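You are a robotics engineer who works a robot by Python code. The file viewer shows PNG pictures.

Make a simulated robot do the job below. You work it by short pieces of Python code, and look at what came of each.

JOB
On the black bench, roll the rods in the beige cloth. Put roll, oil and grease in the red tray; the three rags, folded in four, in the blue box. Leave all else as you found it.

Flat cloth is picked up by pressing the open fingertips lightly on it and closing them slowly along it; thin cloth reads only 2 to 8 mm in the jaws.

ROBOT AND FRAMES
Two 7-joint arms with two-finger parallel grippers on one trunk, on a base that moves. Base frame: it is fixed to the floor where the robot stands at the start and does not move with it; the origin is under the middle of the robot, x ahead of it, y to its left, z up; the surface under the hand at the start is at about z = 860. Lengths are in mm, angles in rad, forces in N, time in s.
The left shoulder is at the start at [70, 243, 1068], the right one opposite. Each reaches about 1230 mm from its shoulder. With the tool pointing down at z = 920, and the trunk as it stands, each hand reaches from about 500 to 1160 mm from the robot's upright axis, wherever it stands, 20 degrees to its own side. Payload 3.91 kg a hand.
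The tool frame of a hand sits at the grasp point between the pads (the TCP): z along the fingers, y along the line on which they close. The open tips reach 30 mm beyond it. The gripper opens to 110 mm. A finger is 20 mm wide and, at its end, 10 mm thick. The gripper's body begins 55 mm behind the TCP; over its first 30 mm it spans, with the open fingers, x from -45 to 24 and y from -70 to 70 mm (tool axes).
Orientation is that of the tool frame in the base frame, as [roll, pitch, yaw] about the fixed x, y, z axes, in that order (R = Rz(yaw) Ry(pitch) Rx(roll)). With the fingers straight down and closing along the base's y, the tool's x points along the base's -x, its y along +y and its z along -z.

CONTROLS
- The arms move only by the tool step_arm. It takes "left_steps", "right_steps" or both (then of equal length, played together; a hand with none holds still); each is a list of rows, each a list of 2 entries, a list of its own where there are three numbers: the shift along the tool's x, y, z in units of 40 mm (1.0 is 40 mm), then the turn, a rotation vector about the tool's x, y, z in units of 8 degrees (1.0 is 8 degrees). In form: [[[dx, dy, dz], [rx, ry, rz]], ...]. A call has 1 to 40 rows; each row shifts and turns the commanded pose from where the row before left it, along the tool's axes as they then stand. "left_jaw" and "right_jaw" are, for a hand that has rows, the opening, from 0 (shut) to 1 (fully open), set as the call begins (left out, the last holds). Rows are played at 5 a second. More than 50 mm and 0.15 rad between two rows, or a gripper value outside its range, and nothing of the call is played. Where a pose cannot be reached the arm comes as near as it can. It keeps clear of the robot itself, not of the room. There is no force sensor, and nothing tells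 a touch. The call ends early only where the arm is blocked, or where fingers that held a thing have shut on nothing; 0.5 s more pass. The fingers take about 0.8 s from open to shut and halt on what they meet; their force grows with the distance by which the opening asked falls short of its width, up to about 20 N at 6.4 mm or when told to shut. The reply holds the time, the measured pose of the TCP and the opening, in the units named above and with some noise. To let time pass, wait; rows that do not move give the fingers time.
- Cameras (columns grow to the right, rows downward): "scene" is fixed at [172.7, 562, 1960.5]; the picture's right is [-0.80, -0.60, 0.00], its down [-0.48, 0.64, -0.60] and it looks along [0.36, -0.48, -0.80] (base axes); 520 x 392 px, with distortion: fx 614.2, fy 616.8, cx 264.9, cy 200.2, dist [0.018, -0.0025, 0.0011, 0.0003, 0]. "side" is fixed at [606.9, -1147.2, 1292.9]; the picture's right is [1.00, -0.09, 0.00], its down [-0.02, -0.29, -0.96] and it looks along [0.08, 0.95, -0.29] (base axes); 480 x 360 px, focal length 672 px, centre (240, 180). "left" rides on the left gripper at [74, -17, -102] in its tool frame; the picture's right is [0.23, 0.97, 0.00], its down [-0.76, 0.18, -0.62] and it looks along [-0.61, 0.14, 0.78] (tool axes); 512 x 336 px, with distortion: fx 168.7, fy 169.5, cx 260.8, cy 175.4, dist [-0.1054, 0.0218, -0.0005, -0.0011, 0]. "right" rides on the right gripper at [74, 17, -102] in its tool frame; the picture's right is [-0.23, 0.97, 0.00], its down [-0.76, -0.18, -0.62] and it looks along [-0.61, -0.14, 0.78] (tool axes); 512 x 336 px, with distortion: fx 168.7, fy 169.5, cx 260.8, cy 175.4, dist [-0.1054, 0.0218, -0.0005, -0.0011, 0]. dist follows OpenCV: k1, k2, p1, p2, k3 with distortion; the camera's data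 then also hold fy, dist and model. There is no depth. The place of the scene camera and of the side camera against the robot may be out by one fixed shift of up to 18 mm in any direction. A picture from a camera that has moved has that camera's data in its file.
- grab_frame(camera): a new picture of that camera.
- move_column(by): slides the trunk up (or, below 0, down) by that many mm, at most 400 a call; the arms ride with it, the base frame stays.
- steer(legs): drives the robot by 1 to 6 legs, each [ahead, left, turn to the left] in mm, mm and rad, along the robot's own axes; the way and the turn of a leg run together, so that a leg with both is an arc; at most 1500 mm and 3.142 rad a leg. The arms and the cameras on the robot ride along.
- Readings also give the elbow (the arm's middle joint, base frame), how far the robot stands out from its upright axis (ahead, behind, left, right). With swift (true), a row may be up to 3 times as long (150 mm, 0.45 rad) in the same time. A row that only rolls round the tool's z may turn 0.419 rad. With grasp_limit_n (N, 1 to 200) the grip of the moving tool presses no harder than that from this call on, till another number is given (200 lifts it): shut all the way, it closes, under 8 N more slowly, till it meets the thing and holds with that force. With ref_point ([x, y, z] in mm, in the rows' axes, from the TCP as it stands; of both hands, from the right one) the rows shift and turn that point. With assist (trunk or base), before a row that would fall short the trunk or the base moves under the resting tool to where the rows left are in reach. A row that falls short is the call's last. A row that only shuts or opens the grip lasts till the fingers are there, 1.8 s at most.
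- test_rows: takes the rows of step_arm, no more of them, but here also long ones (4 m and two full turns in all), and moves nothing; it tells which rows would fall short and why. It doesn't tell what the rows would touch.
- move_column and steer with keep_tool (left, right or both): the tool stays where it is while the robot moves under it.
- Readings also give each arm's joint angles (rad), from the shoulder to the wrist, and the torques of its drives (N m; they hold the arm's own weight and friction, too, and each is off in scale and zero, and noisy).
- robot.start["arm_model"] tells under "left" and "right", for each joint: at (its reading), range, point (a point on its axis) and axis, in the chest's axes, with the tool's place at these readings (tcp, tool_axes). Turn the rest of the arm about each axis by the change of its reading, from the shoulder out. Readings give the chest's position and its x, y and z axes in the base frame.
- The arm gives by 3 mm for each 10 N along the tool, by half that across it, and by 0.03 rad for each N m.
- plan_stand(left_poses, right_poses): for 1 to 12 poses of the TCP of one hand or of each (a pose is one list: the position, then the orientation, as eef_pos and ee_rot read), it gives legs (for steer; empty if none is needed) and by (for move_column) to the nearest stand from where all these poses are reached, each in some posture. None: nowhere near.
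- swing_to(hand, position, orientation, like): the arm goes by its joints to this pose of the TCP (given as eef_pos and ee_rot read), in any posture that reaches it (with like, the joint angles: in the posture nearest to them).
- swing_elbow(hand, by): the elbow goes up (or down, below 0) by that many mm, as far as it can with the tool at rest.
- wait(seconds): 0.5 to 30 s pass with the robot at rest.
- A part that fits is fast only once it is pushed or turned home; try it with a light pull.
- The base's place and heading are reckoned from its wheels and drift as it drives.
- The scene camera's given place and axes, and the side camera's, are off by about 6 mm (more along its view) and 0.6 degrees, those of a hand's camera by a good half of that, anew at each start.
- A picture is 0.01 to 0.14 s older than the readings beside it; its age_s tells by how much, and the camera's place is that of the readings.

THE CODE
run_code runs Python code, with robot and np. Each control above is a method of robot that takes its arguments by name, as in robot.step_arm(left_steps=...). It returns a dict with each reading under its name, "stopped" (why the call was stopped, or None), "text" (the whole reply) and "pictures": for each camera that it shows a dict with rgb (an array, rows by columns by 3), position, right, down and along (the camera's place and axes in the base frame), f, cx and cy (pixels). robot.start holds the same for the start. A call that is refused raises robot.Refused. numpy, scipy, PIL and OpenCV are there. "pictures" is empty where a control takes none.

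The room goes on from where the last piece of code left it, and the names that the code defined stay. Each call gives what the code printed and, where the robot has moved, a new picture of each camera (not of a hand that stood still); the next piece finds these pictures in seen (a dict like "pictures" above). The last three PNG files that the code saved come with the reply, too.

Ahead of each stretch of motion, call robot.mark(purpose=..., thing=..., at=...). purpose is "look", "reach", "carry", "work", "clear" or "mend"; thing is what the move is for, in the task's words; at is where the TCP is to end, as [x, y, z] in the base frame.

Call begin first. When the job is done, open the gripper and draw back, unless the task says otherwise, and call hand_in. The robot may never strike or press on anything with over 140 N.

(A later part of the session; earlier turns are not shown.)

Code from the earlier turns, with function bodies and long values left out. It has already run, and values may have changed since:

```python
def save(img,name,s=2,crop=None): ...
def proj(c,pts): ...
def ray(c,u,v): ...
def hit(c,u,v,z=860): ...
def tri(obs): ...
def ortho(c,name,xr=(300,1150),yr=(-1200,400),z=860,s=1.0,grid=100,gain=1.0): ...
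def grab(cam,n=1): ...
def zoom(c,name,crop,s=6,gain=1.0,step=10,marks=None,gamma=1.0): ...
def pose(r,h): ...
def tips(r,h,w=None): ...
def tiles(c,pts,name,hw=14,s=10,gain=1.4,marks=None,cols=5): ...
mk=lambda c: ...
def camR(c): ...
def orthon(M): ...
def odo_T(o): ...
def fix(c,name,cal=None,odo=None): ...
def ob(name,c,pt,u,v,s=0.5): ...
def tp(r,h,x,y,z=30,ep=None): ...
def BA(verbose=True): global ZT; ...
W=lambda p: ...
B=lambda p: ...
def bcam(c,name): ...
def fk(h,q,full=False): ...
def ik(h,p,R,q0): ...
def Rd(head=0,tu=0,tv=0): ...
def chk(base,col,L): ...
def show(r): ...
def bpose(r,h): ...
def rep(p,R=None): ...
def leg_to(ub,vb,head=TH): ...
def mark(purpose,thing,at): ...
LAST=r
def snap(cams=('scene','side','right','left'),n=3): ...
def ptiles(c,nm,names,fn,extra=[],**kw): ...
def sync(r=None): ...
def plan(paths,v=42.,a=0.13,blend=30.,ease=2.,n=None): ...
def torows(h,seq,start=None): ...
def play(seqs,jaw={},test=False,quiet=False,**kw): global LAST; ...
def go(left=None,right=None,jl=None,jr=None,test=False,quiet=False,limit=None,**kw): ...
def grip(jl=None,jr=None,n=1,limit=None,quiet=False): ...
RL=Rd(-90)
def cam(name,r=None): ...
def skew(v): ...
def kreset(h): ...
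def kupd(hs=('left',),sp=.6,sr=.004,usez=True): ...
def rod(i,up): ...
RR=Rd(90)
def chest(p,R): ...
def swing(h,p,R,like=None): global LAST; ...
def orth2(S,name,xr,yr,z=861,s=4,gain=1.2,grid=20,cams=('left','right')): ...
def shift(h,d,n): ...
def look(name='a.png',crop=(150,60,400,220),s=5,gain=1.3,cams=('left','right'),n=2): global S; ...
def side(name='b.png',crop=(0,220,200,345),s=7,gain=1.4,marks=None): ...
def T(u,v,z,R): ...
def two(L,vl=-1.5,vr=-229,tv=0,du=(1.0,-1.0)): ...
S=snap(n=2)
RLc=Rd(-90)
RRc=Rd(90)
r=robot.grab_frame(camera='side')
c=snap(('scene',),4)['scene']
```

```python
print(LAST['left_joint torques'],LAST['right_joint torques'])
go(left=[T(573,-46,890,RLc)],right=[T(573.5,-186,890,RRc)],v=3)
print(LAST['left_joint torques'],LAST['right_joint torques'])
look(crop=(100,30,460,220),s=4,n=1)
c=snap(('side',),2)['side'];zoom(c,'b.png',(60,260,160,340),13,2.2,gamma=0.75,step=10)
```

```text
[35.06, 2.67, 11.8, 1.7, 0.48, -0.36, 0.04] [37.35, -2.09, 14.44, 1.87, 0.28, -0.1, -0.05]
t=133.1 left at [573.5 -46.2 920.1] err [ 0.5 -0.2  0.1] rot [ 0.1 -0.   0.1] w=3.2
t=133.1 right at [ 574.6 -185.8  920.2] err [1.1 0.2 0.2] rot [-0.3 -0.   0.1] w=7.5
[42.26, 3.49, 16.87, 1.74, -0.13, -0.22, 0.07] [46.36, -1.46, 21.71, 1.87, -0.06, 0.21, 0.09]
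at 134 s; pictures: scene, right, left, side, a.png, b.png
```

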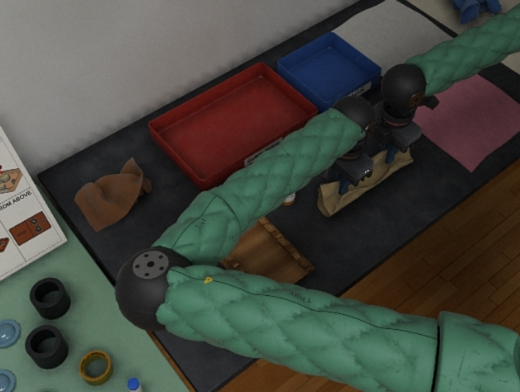

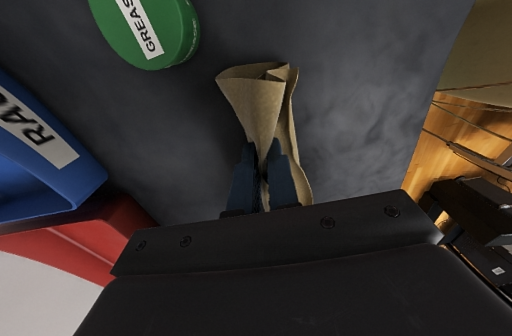

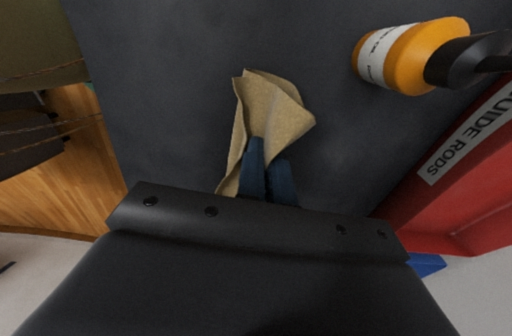

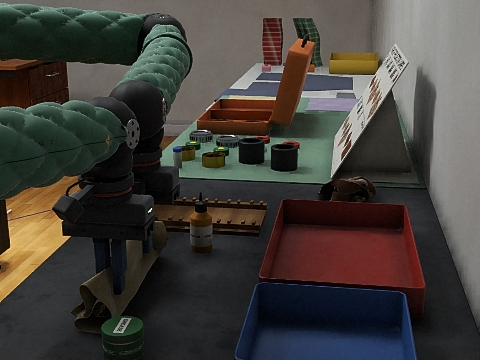

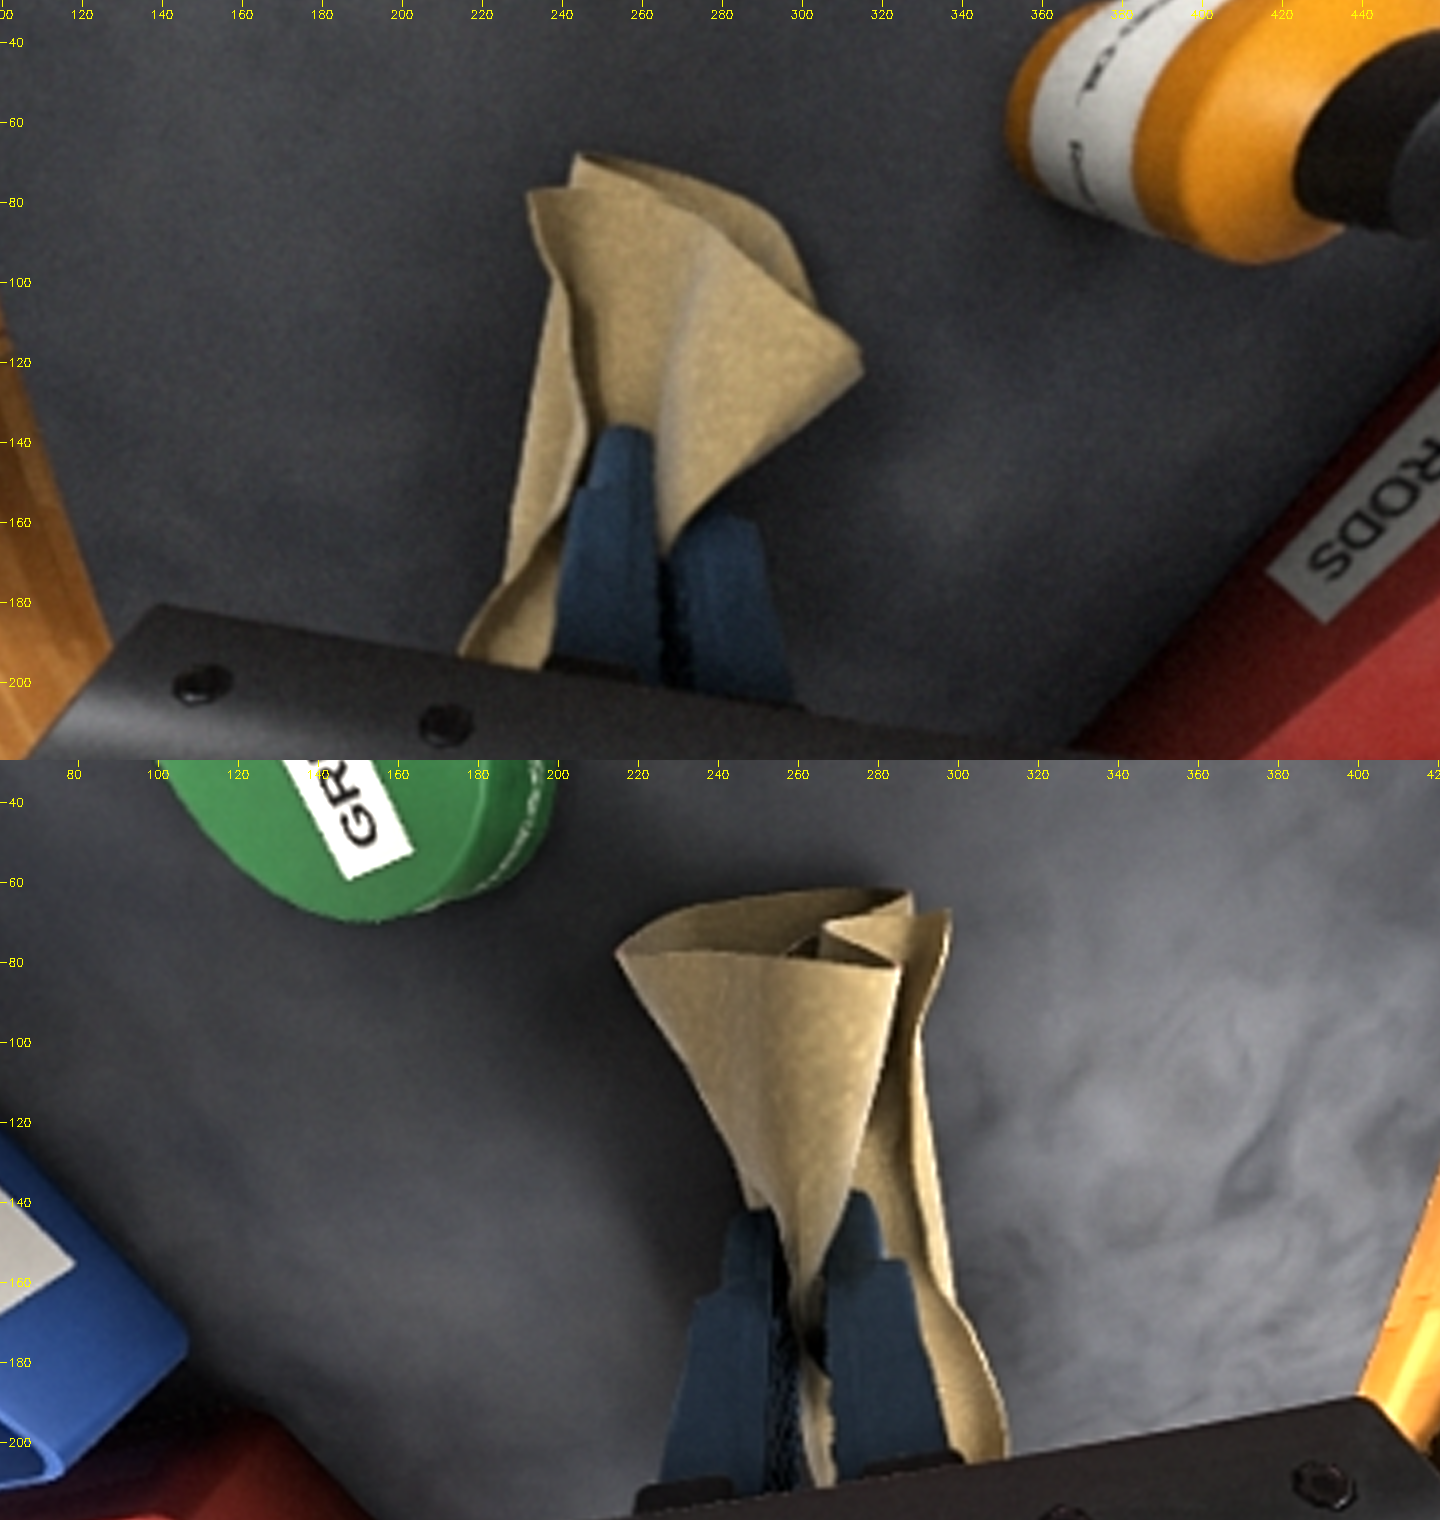

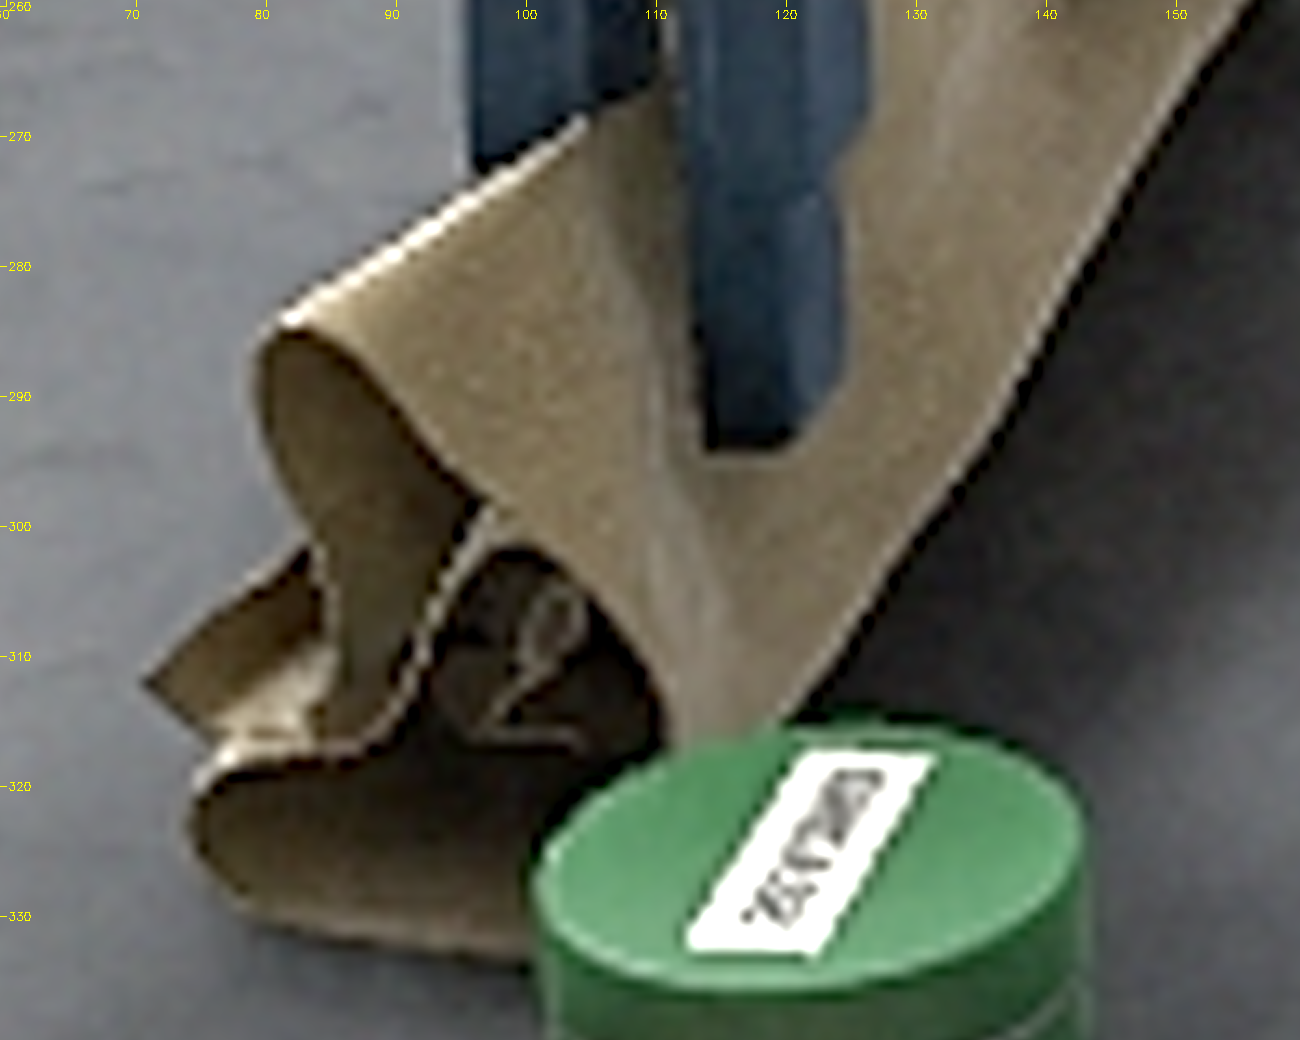

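```python
go(left=[T(573,-46,915,RLc)],right=[T(573.5,-186,915,RRc)],v=5)
print(LAST['left_joint torques'],LAST['right_joint torques'])
look(crop=(100,30,460,220),s=4,n=1)
c=snap(('side',),2)['side'];zoom(c,'b.png',(60,230,180,340),10,2.2,gamma=0.75,step=10)
```

```text
t=135.7 left at [573.6 -46.3 945.6] err [ 0.6 -0.3  0.6] rot [ 0.1 -0.   0.1] w=3.2
t=135.7 right at [ 574.6 -186.   944.6] err [ 1.1 -0.  -0.4] rot [-0.2 -0.   0. ] w=7.5
[43.6, 2.54, 19.21, 1.13, 0.11, -0.24, 0.19] [48.32, -1.37, 23.48, 1.41, -0.26, 0.19, 0.08]
at 136 s; pictures: scene, right, left, side, a.png, b.png
```

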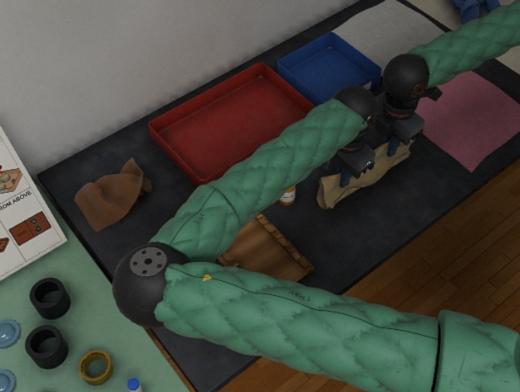

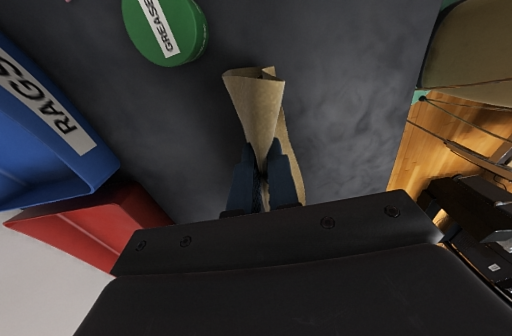

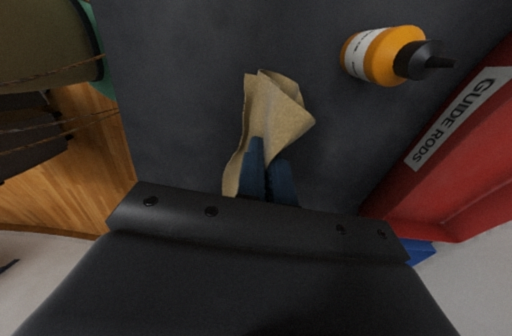

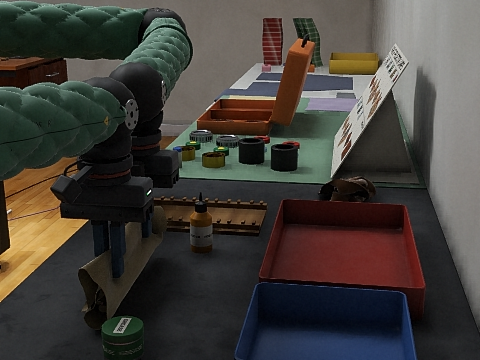

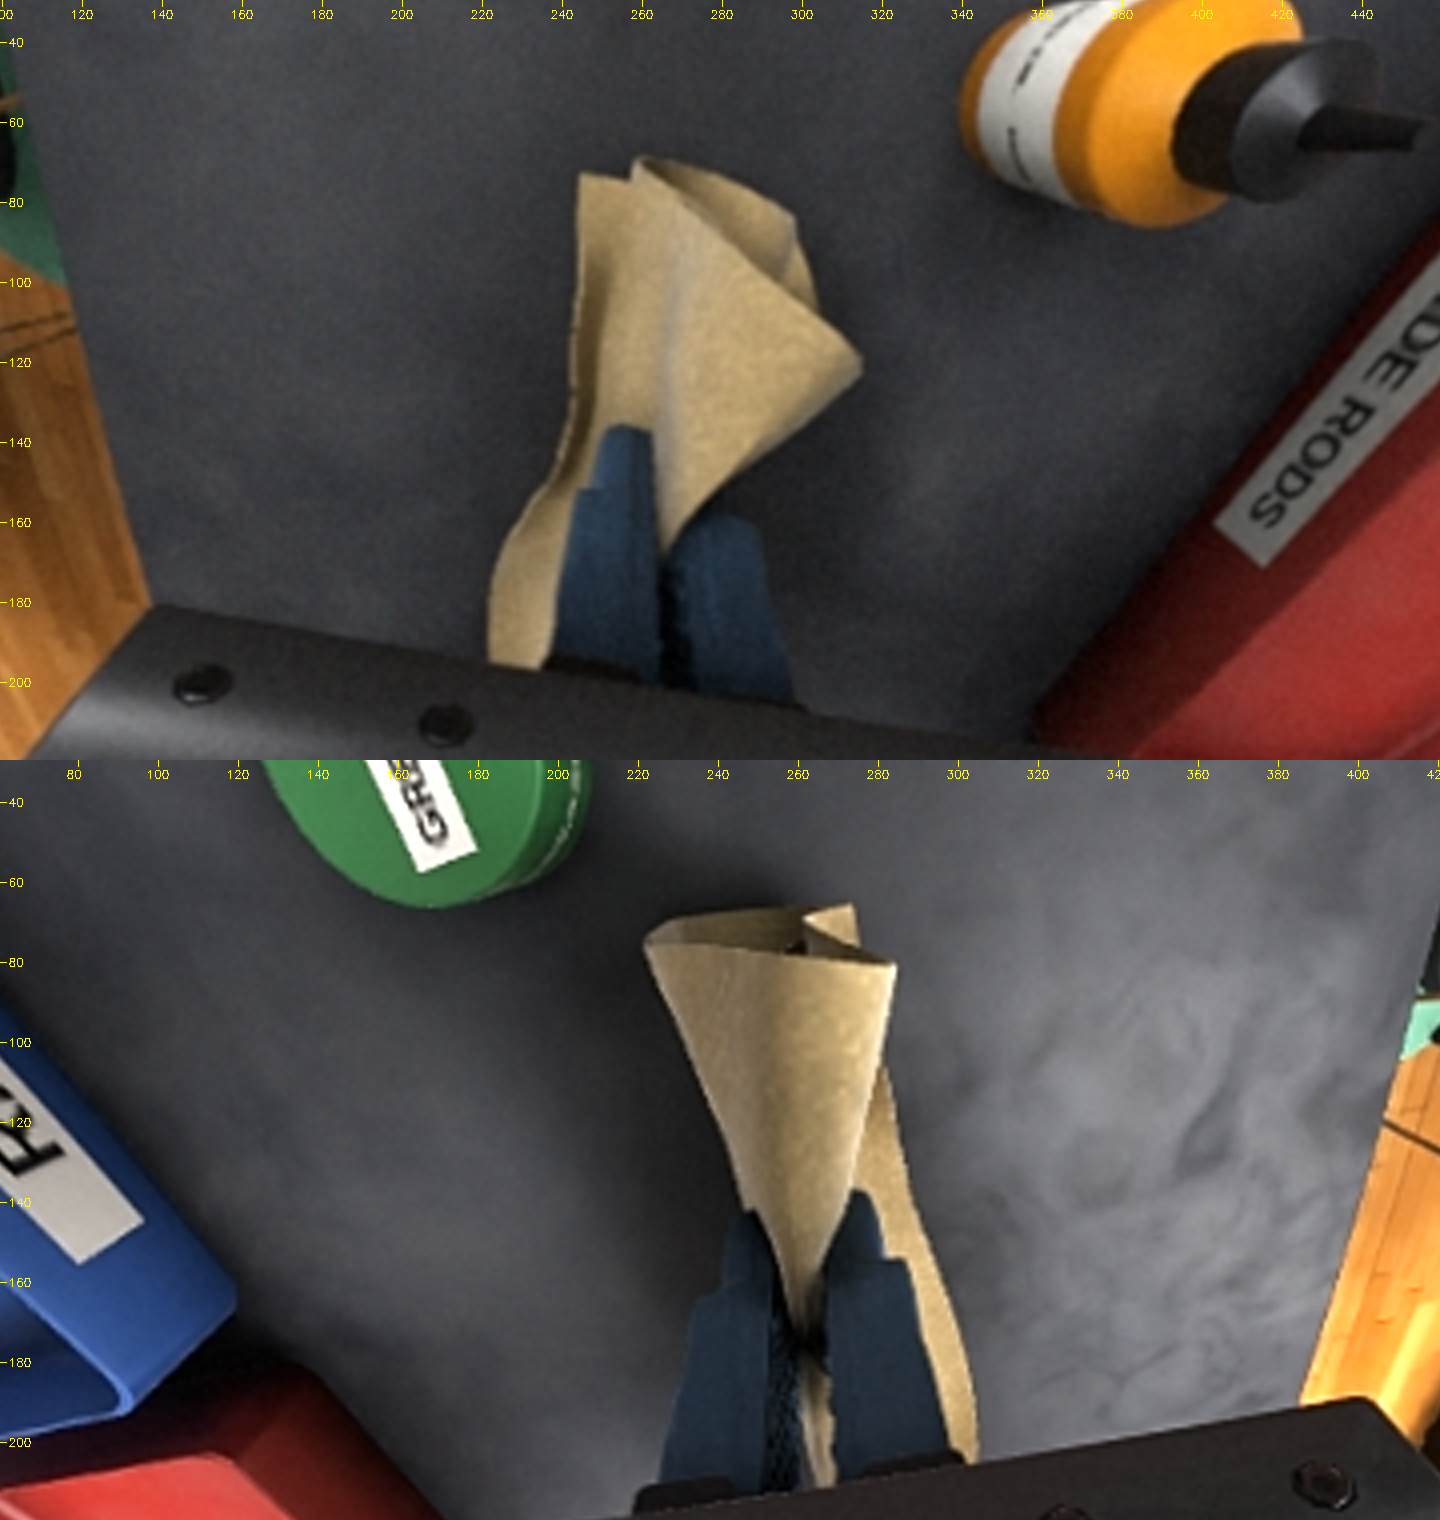

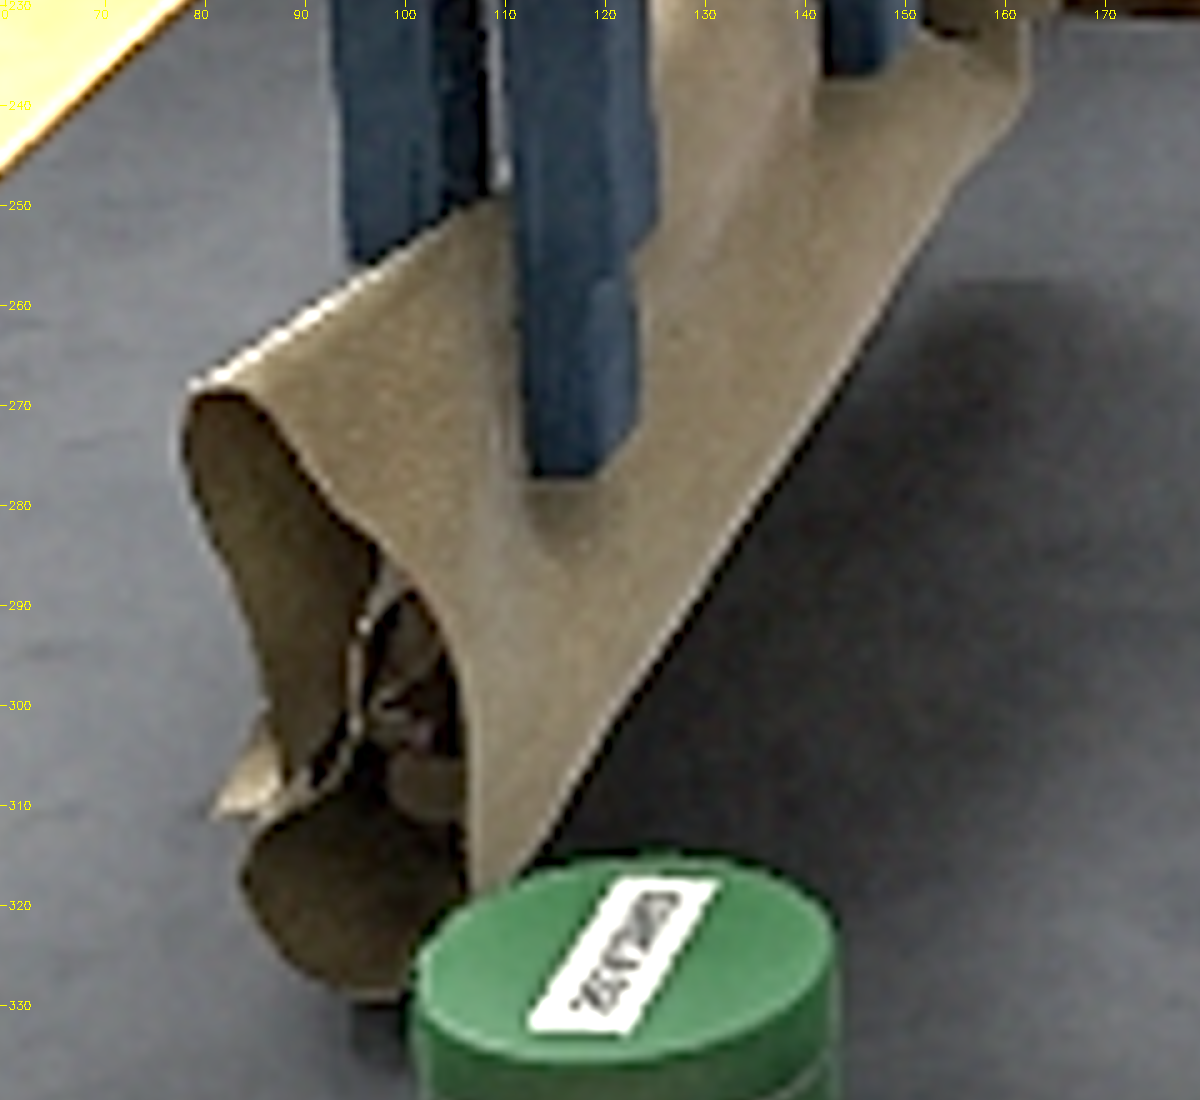

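```python
mark('carry','roll',[860,84,945])
go(left=[T(580,-48,950,RLc)],right=[T(580.5,-188,950,RRc)],v=10)
c=snap(('side',),2)['side'];zoom(c,'b.png',(60,205,180,315),10,2.2,gamma=0.75,step=10,marks=proj(bcam(c,'side'),[[580,-245,z] for z in range(880,1001,10)]))
look(crop=(100,30,460,220),s=4,n=1)
```

```text
t=137.6 left at [580.6 -48.5 979.6] err [ 0.6 -0.5 -0.4] rot [ 0.1 -0.   0.1] w=3.2
t=137.6 right at [ 581.6 -187.9  979.7] err [ 1.1  0.1 -0.3] rot [-0.2 -0.1  0. ] w=7.5
at 138 s; pictures: scene, right, left, side, b.png, a.png
```

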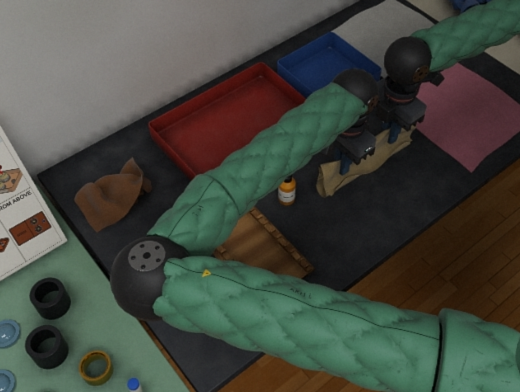

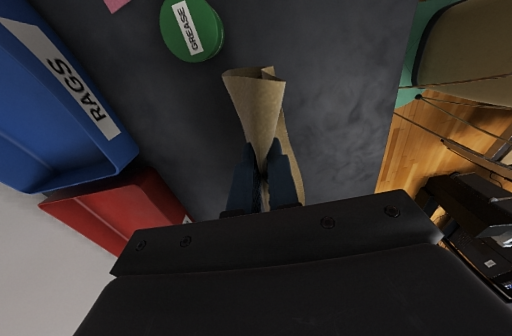

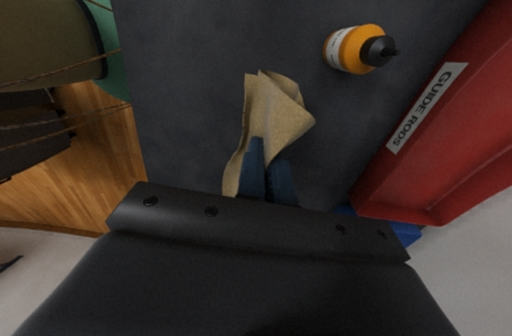

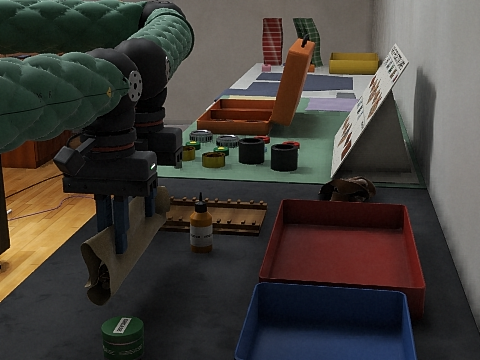

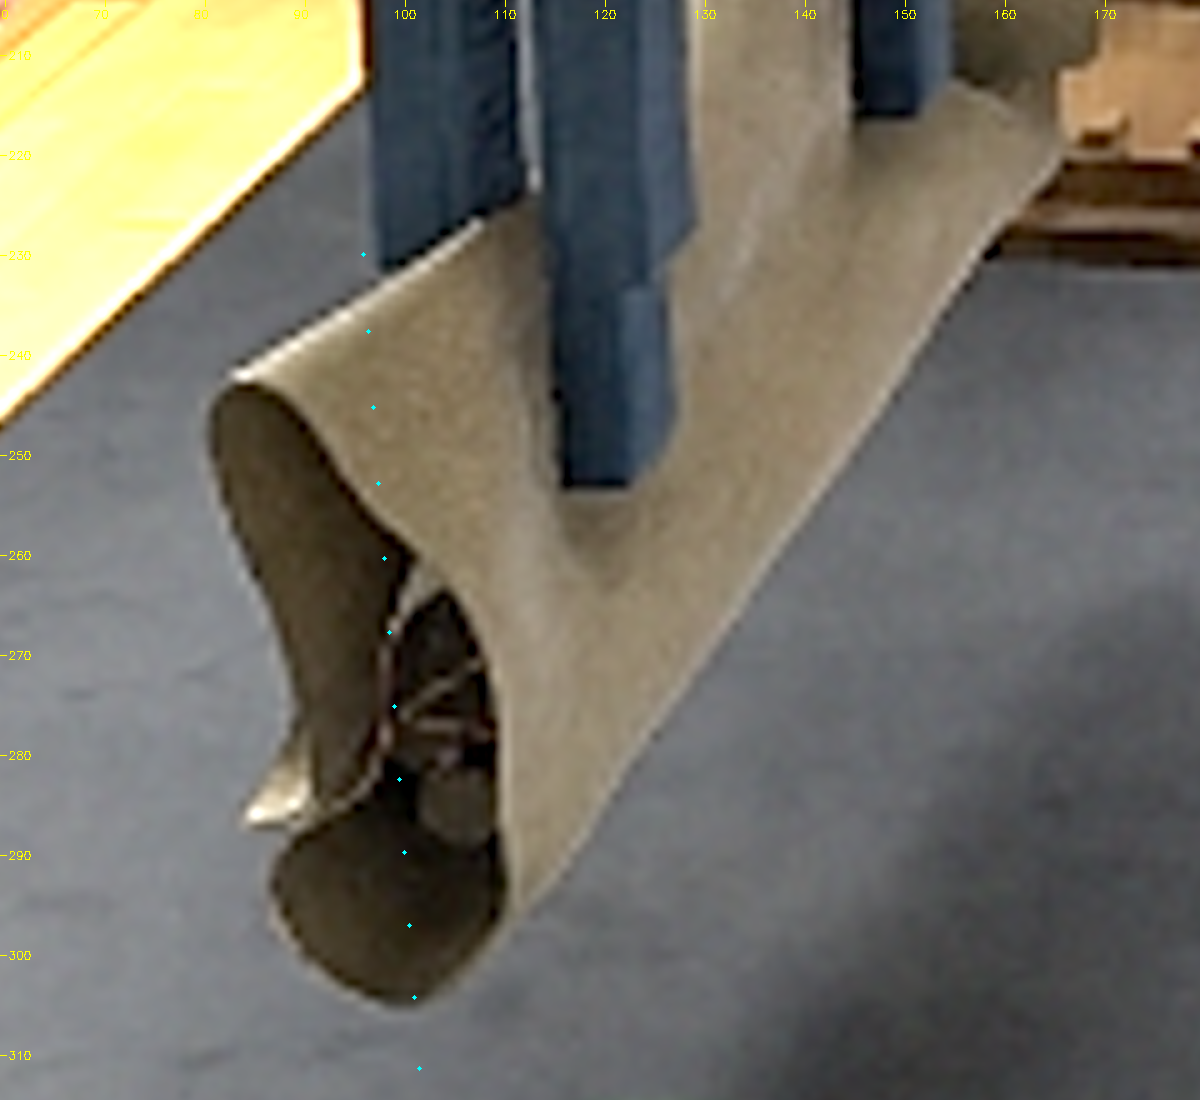

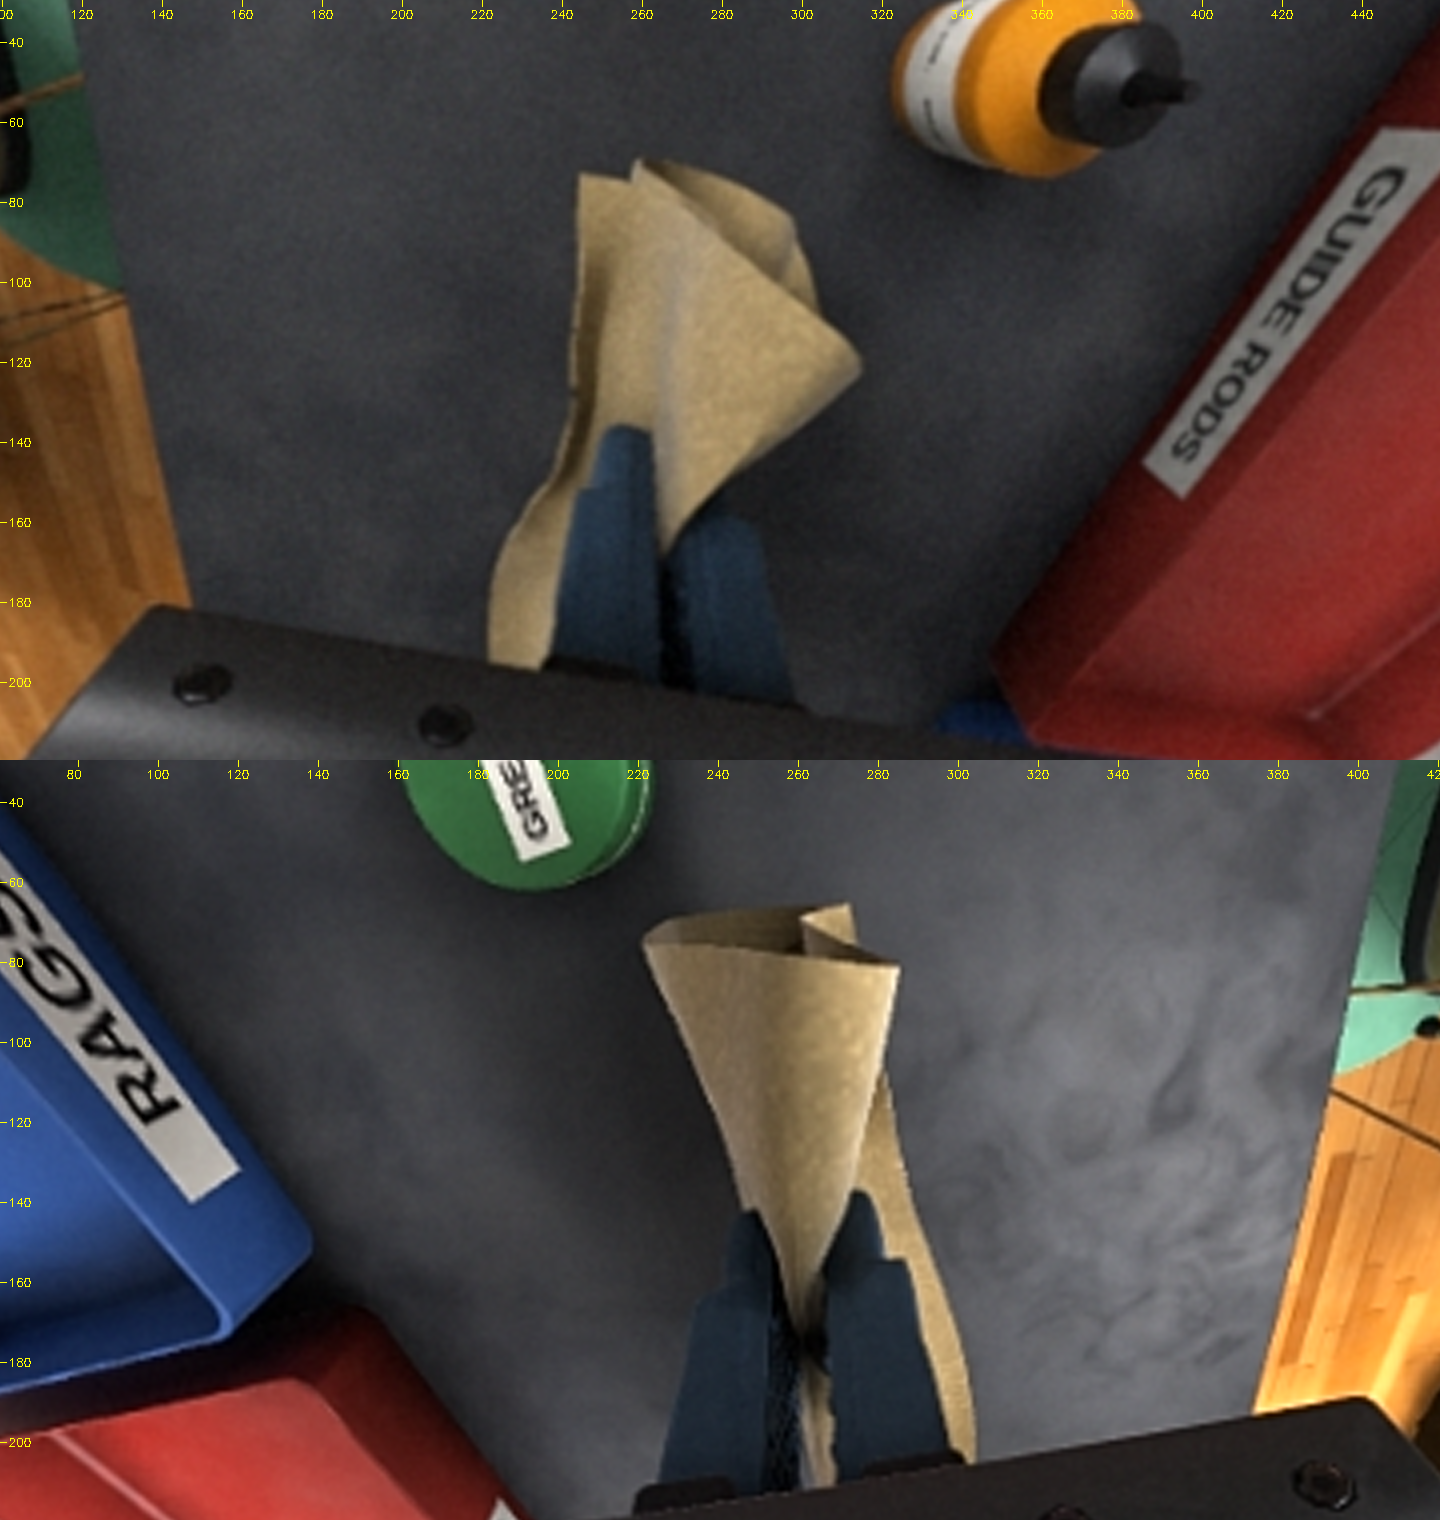

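```python
def pair(L,sp=140.):
    return dict(left=[T(u,v+sp/2,z,Rd(-90,t)) for u,v,z,t in L],right=[T(u+.5,v-sp/2,z,Rd(90,t)) for u,v,z,t in L])
L=[(615,-124,980,0),(725,-124,984,0),(880,14,984,0),(945,14,975,0),(946,14,920,0)]
go(**pair(L),test=True,v=26)
mark('carry','roll',[946,84,950])
go(**pair(L),v=[18,26,26,22,14],blend=[25,40,35,22,0],ease=3)
look(crop=(60,0,500,220),s=3.3,n=1)
c=snap(('side',),2)['side'];zoom(c,'b.png',(250,150,440,300),7,2.0,gamma=0.8,step=10)
```

```text
21 rows: every row is in reach
t=143.6 left at [946.   84.2 950.8] err [0.  0.2 0.8] rot [ 0.  -0.   0.1] w=3.2
t=143.6 right at [947.7 -55.2 949.9] err [ 1.2  0.8 -0.1] rot [-0.3 -0.   0. ] w=6.2
at 144 s; pictures: scene, right, left, side, a.png, b.png
```

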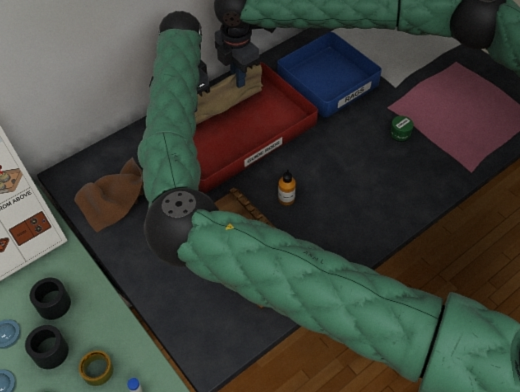

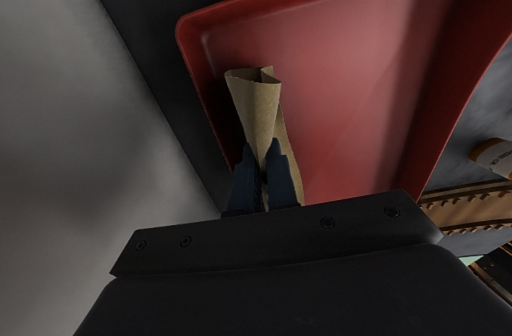

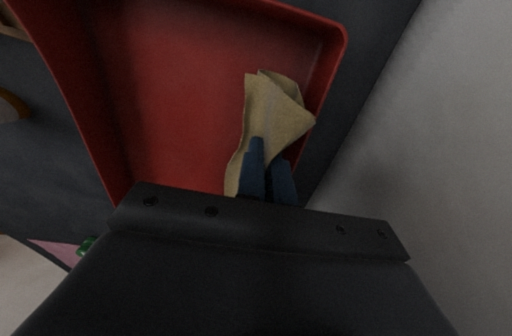

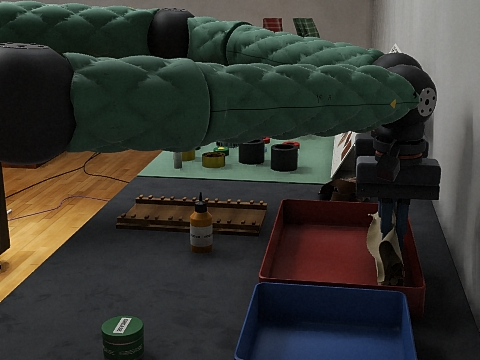

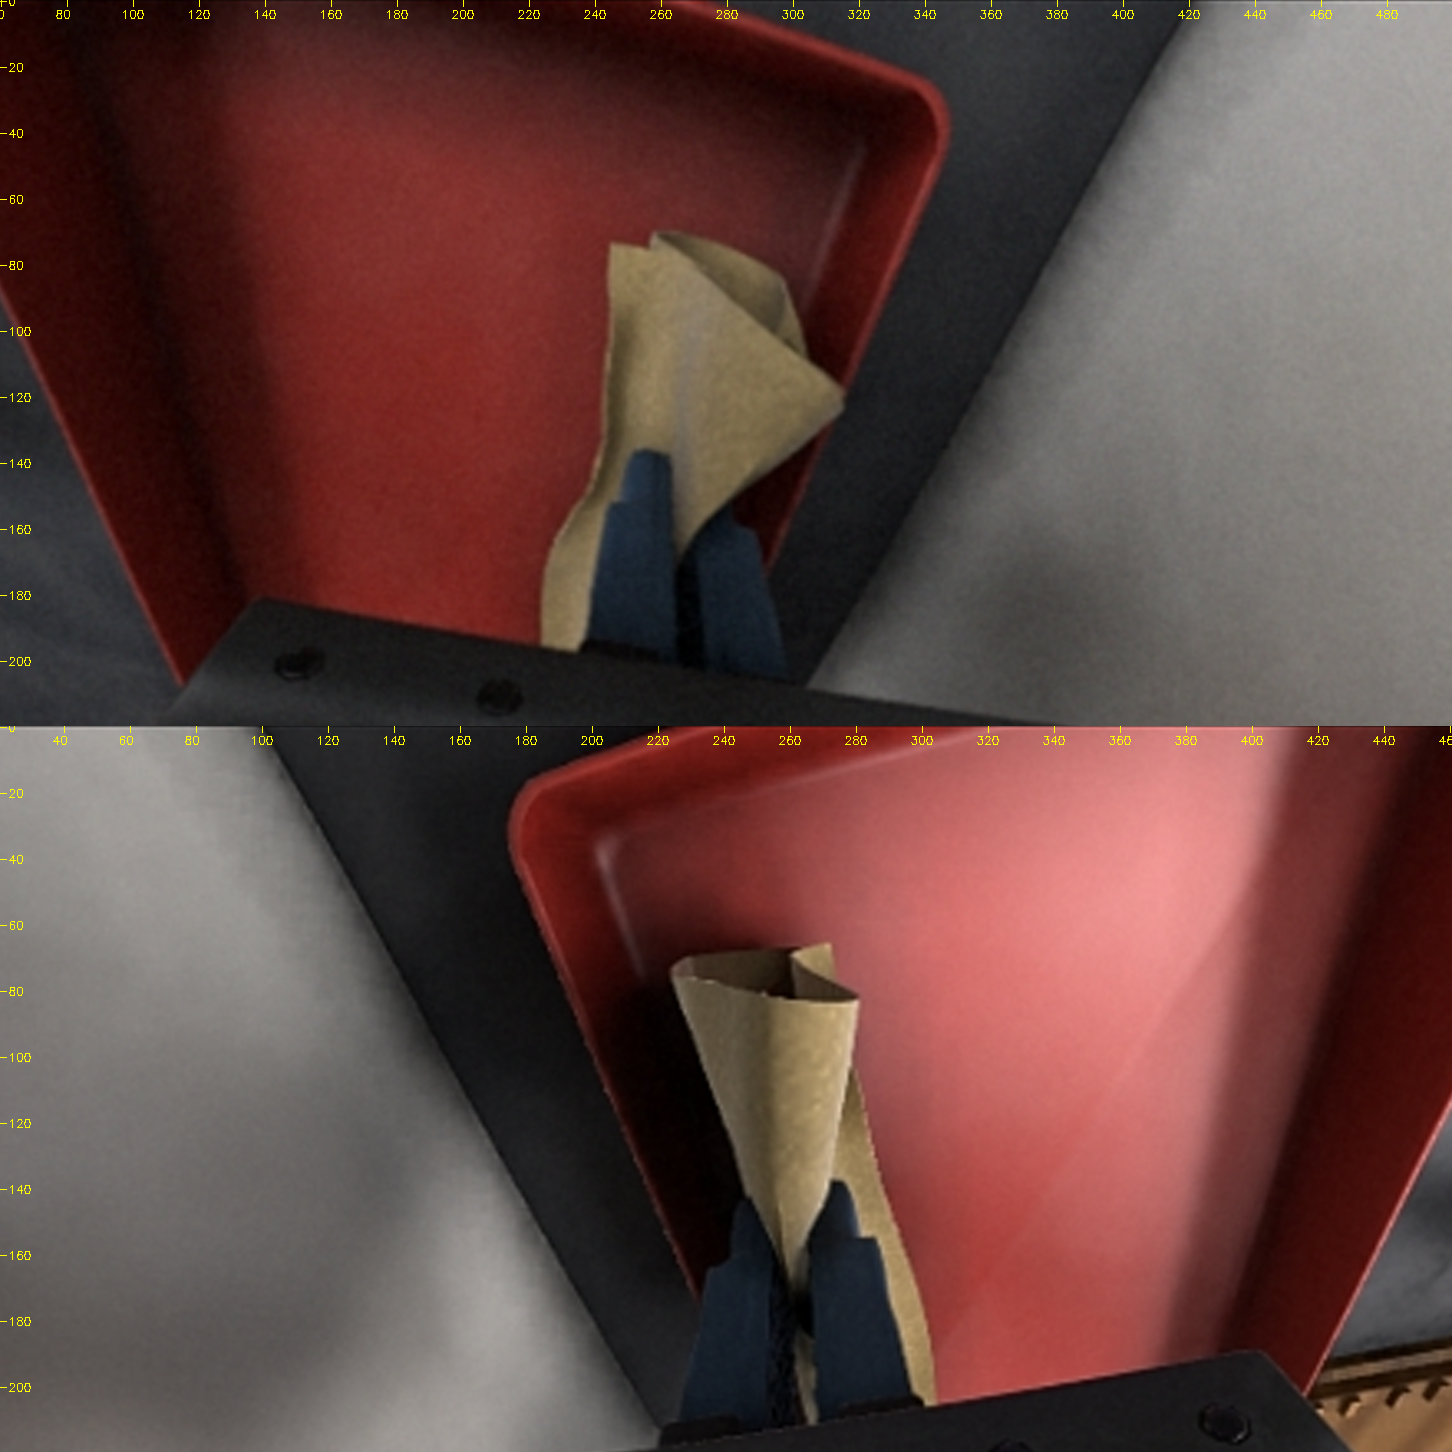

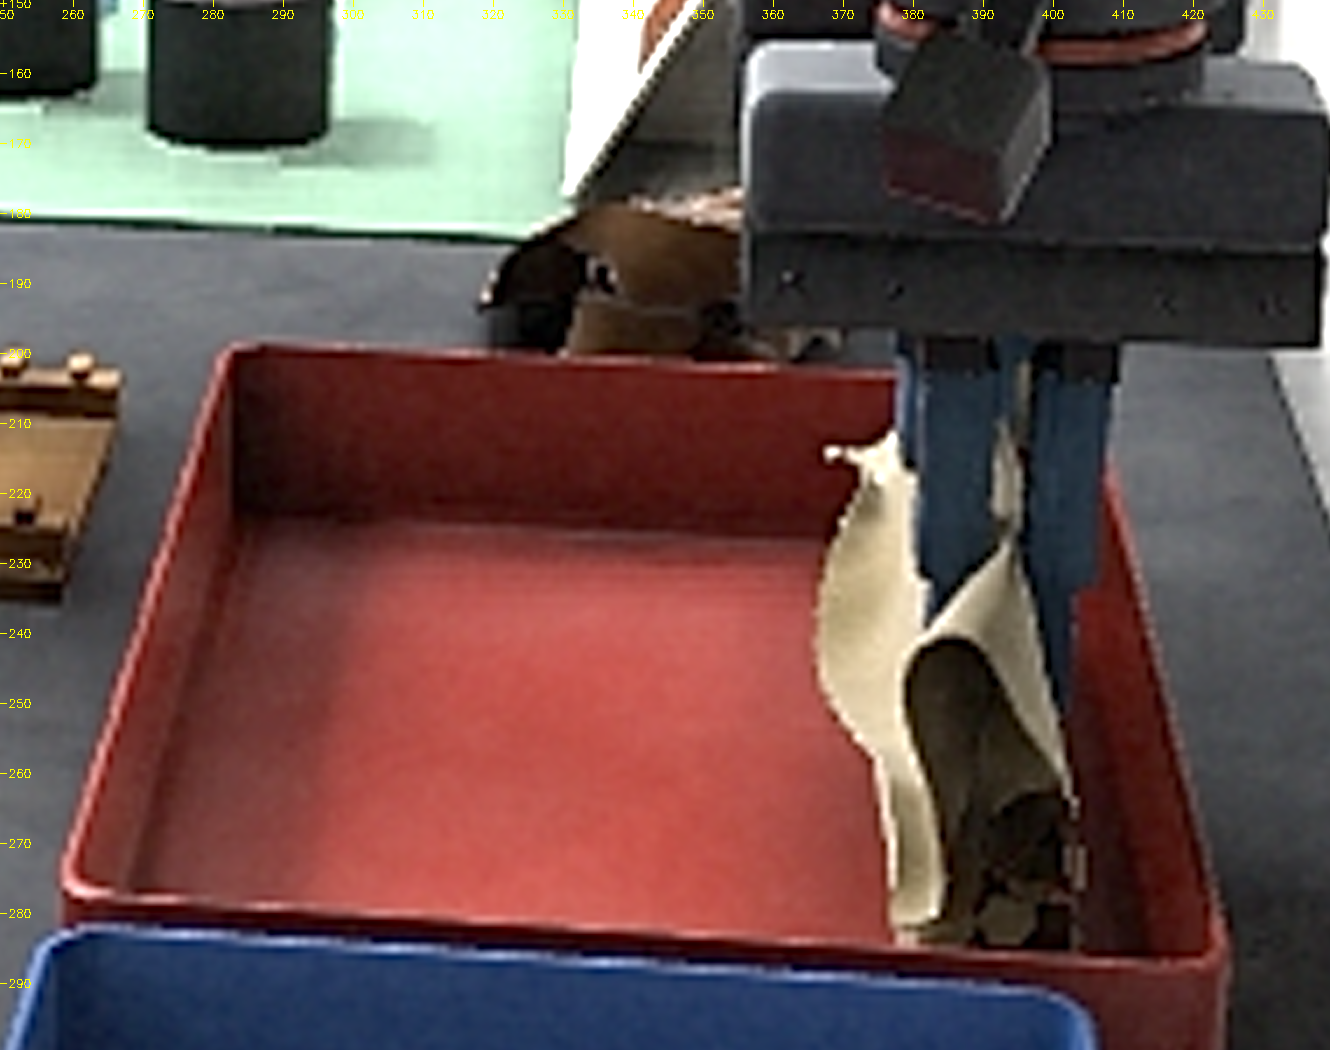

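```python
mark('carry','roll',[864,84,899])
go(**pair([(940,14,912,-4),(912,14,898,-14),(892,14,881,-22),(877,14,872.5,-25)]),v=8,a=0.06,blend=10)
look(crop=(60,0,500,220),s=3.3,n=1)
c=snap(('side',),2)['side'];zoom(c,'b.png',(250,150,440,300),7,2.0,gamma=0.8,step=10)
```

```text
t=147.1 left at [865.   83.1 909.7] err [ 0.7 -0.9 10. ] rot [-0.2 -1.  -0.1] w=3.5
t=147.1 right at [865.1 -54.6 906.5] err [0.3 1.4 6.8] rot [ 0.  -0.7  0. ] w=3.0
at 147 s; pictures: scene, right, left, side, a.png, b.png
```

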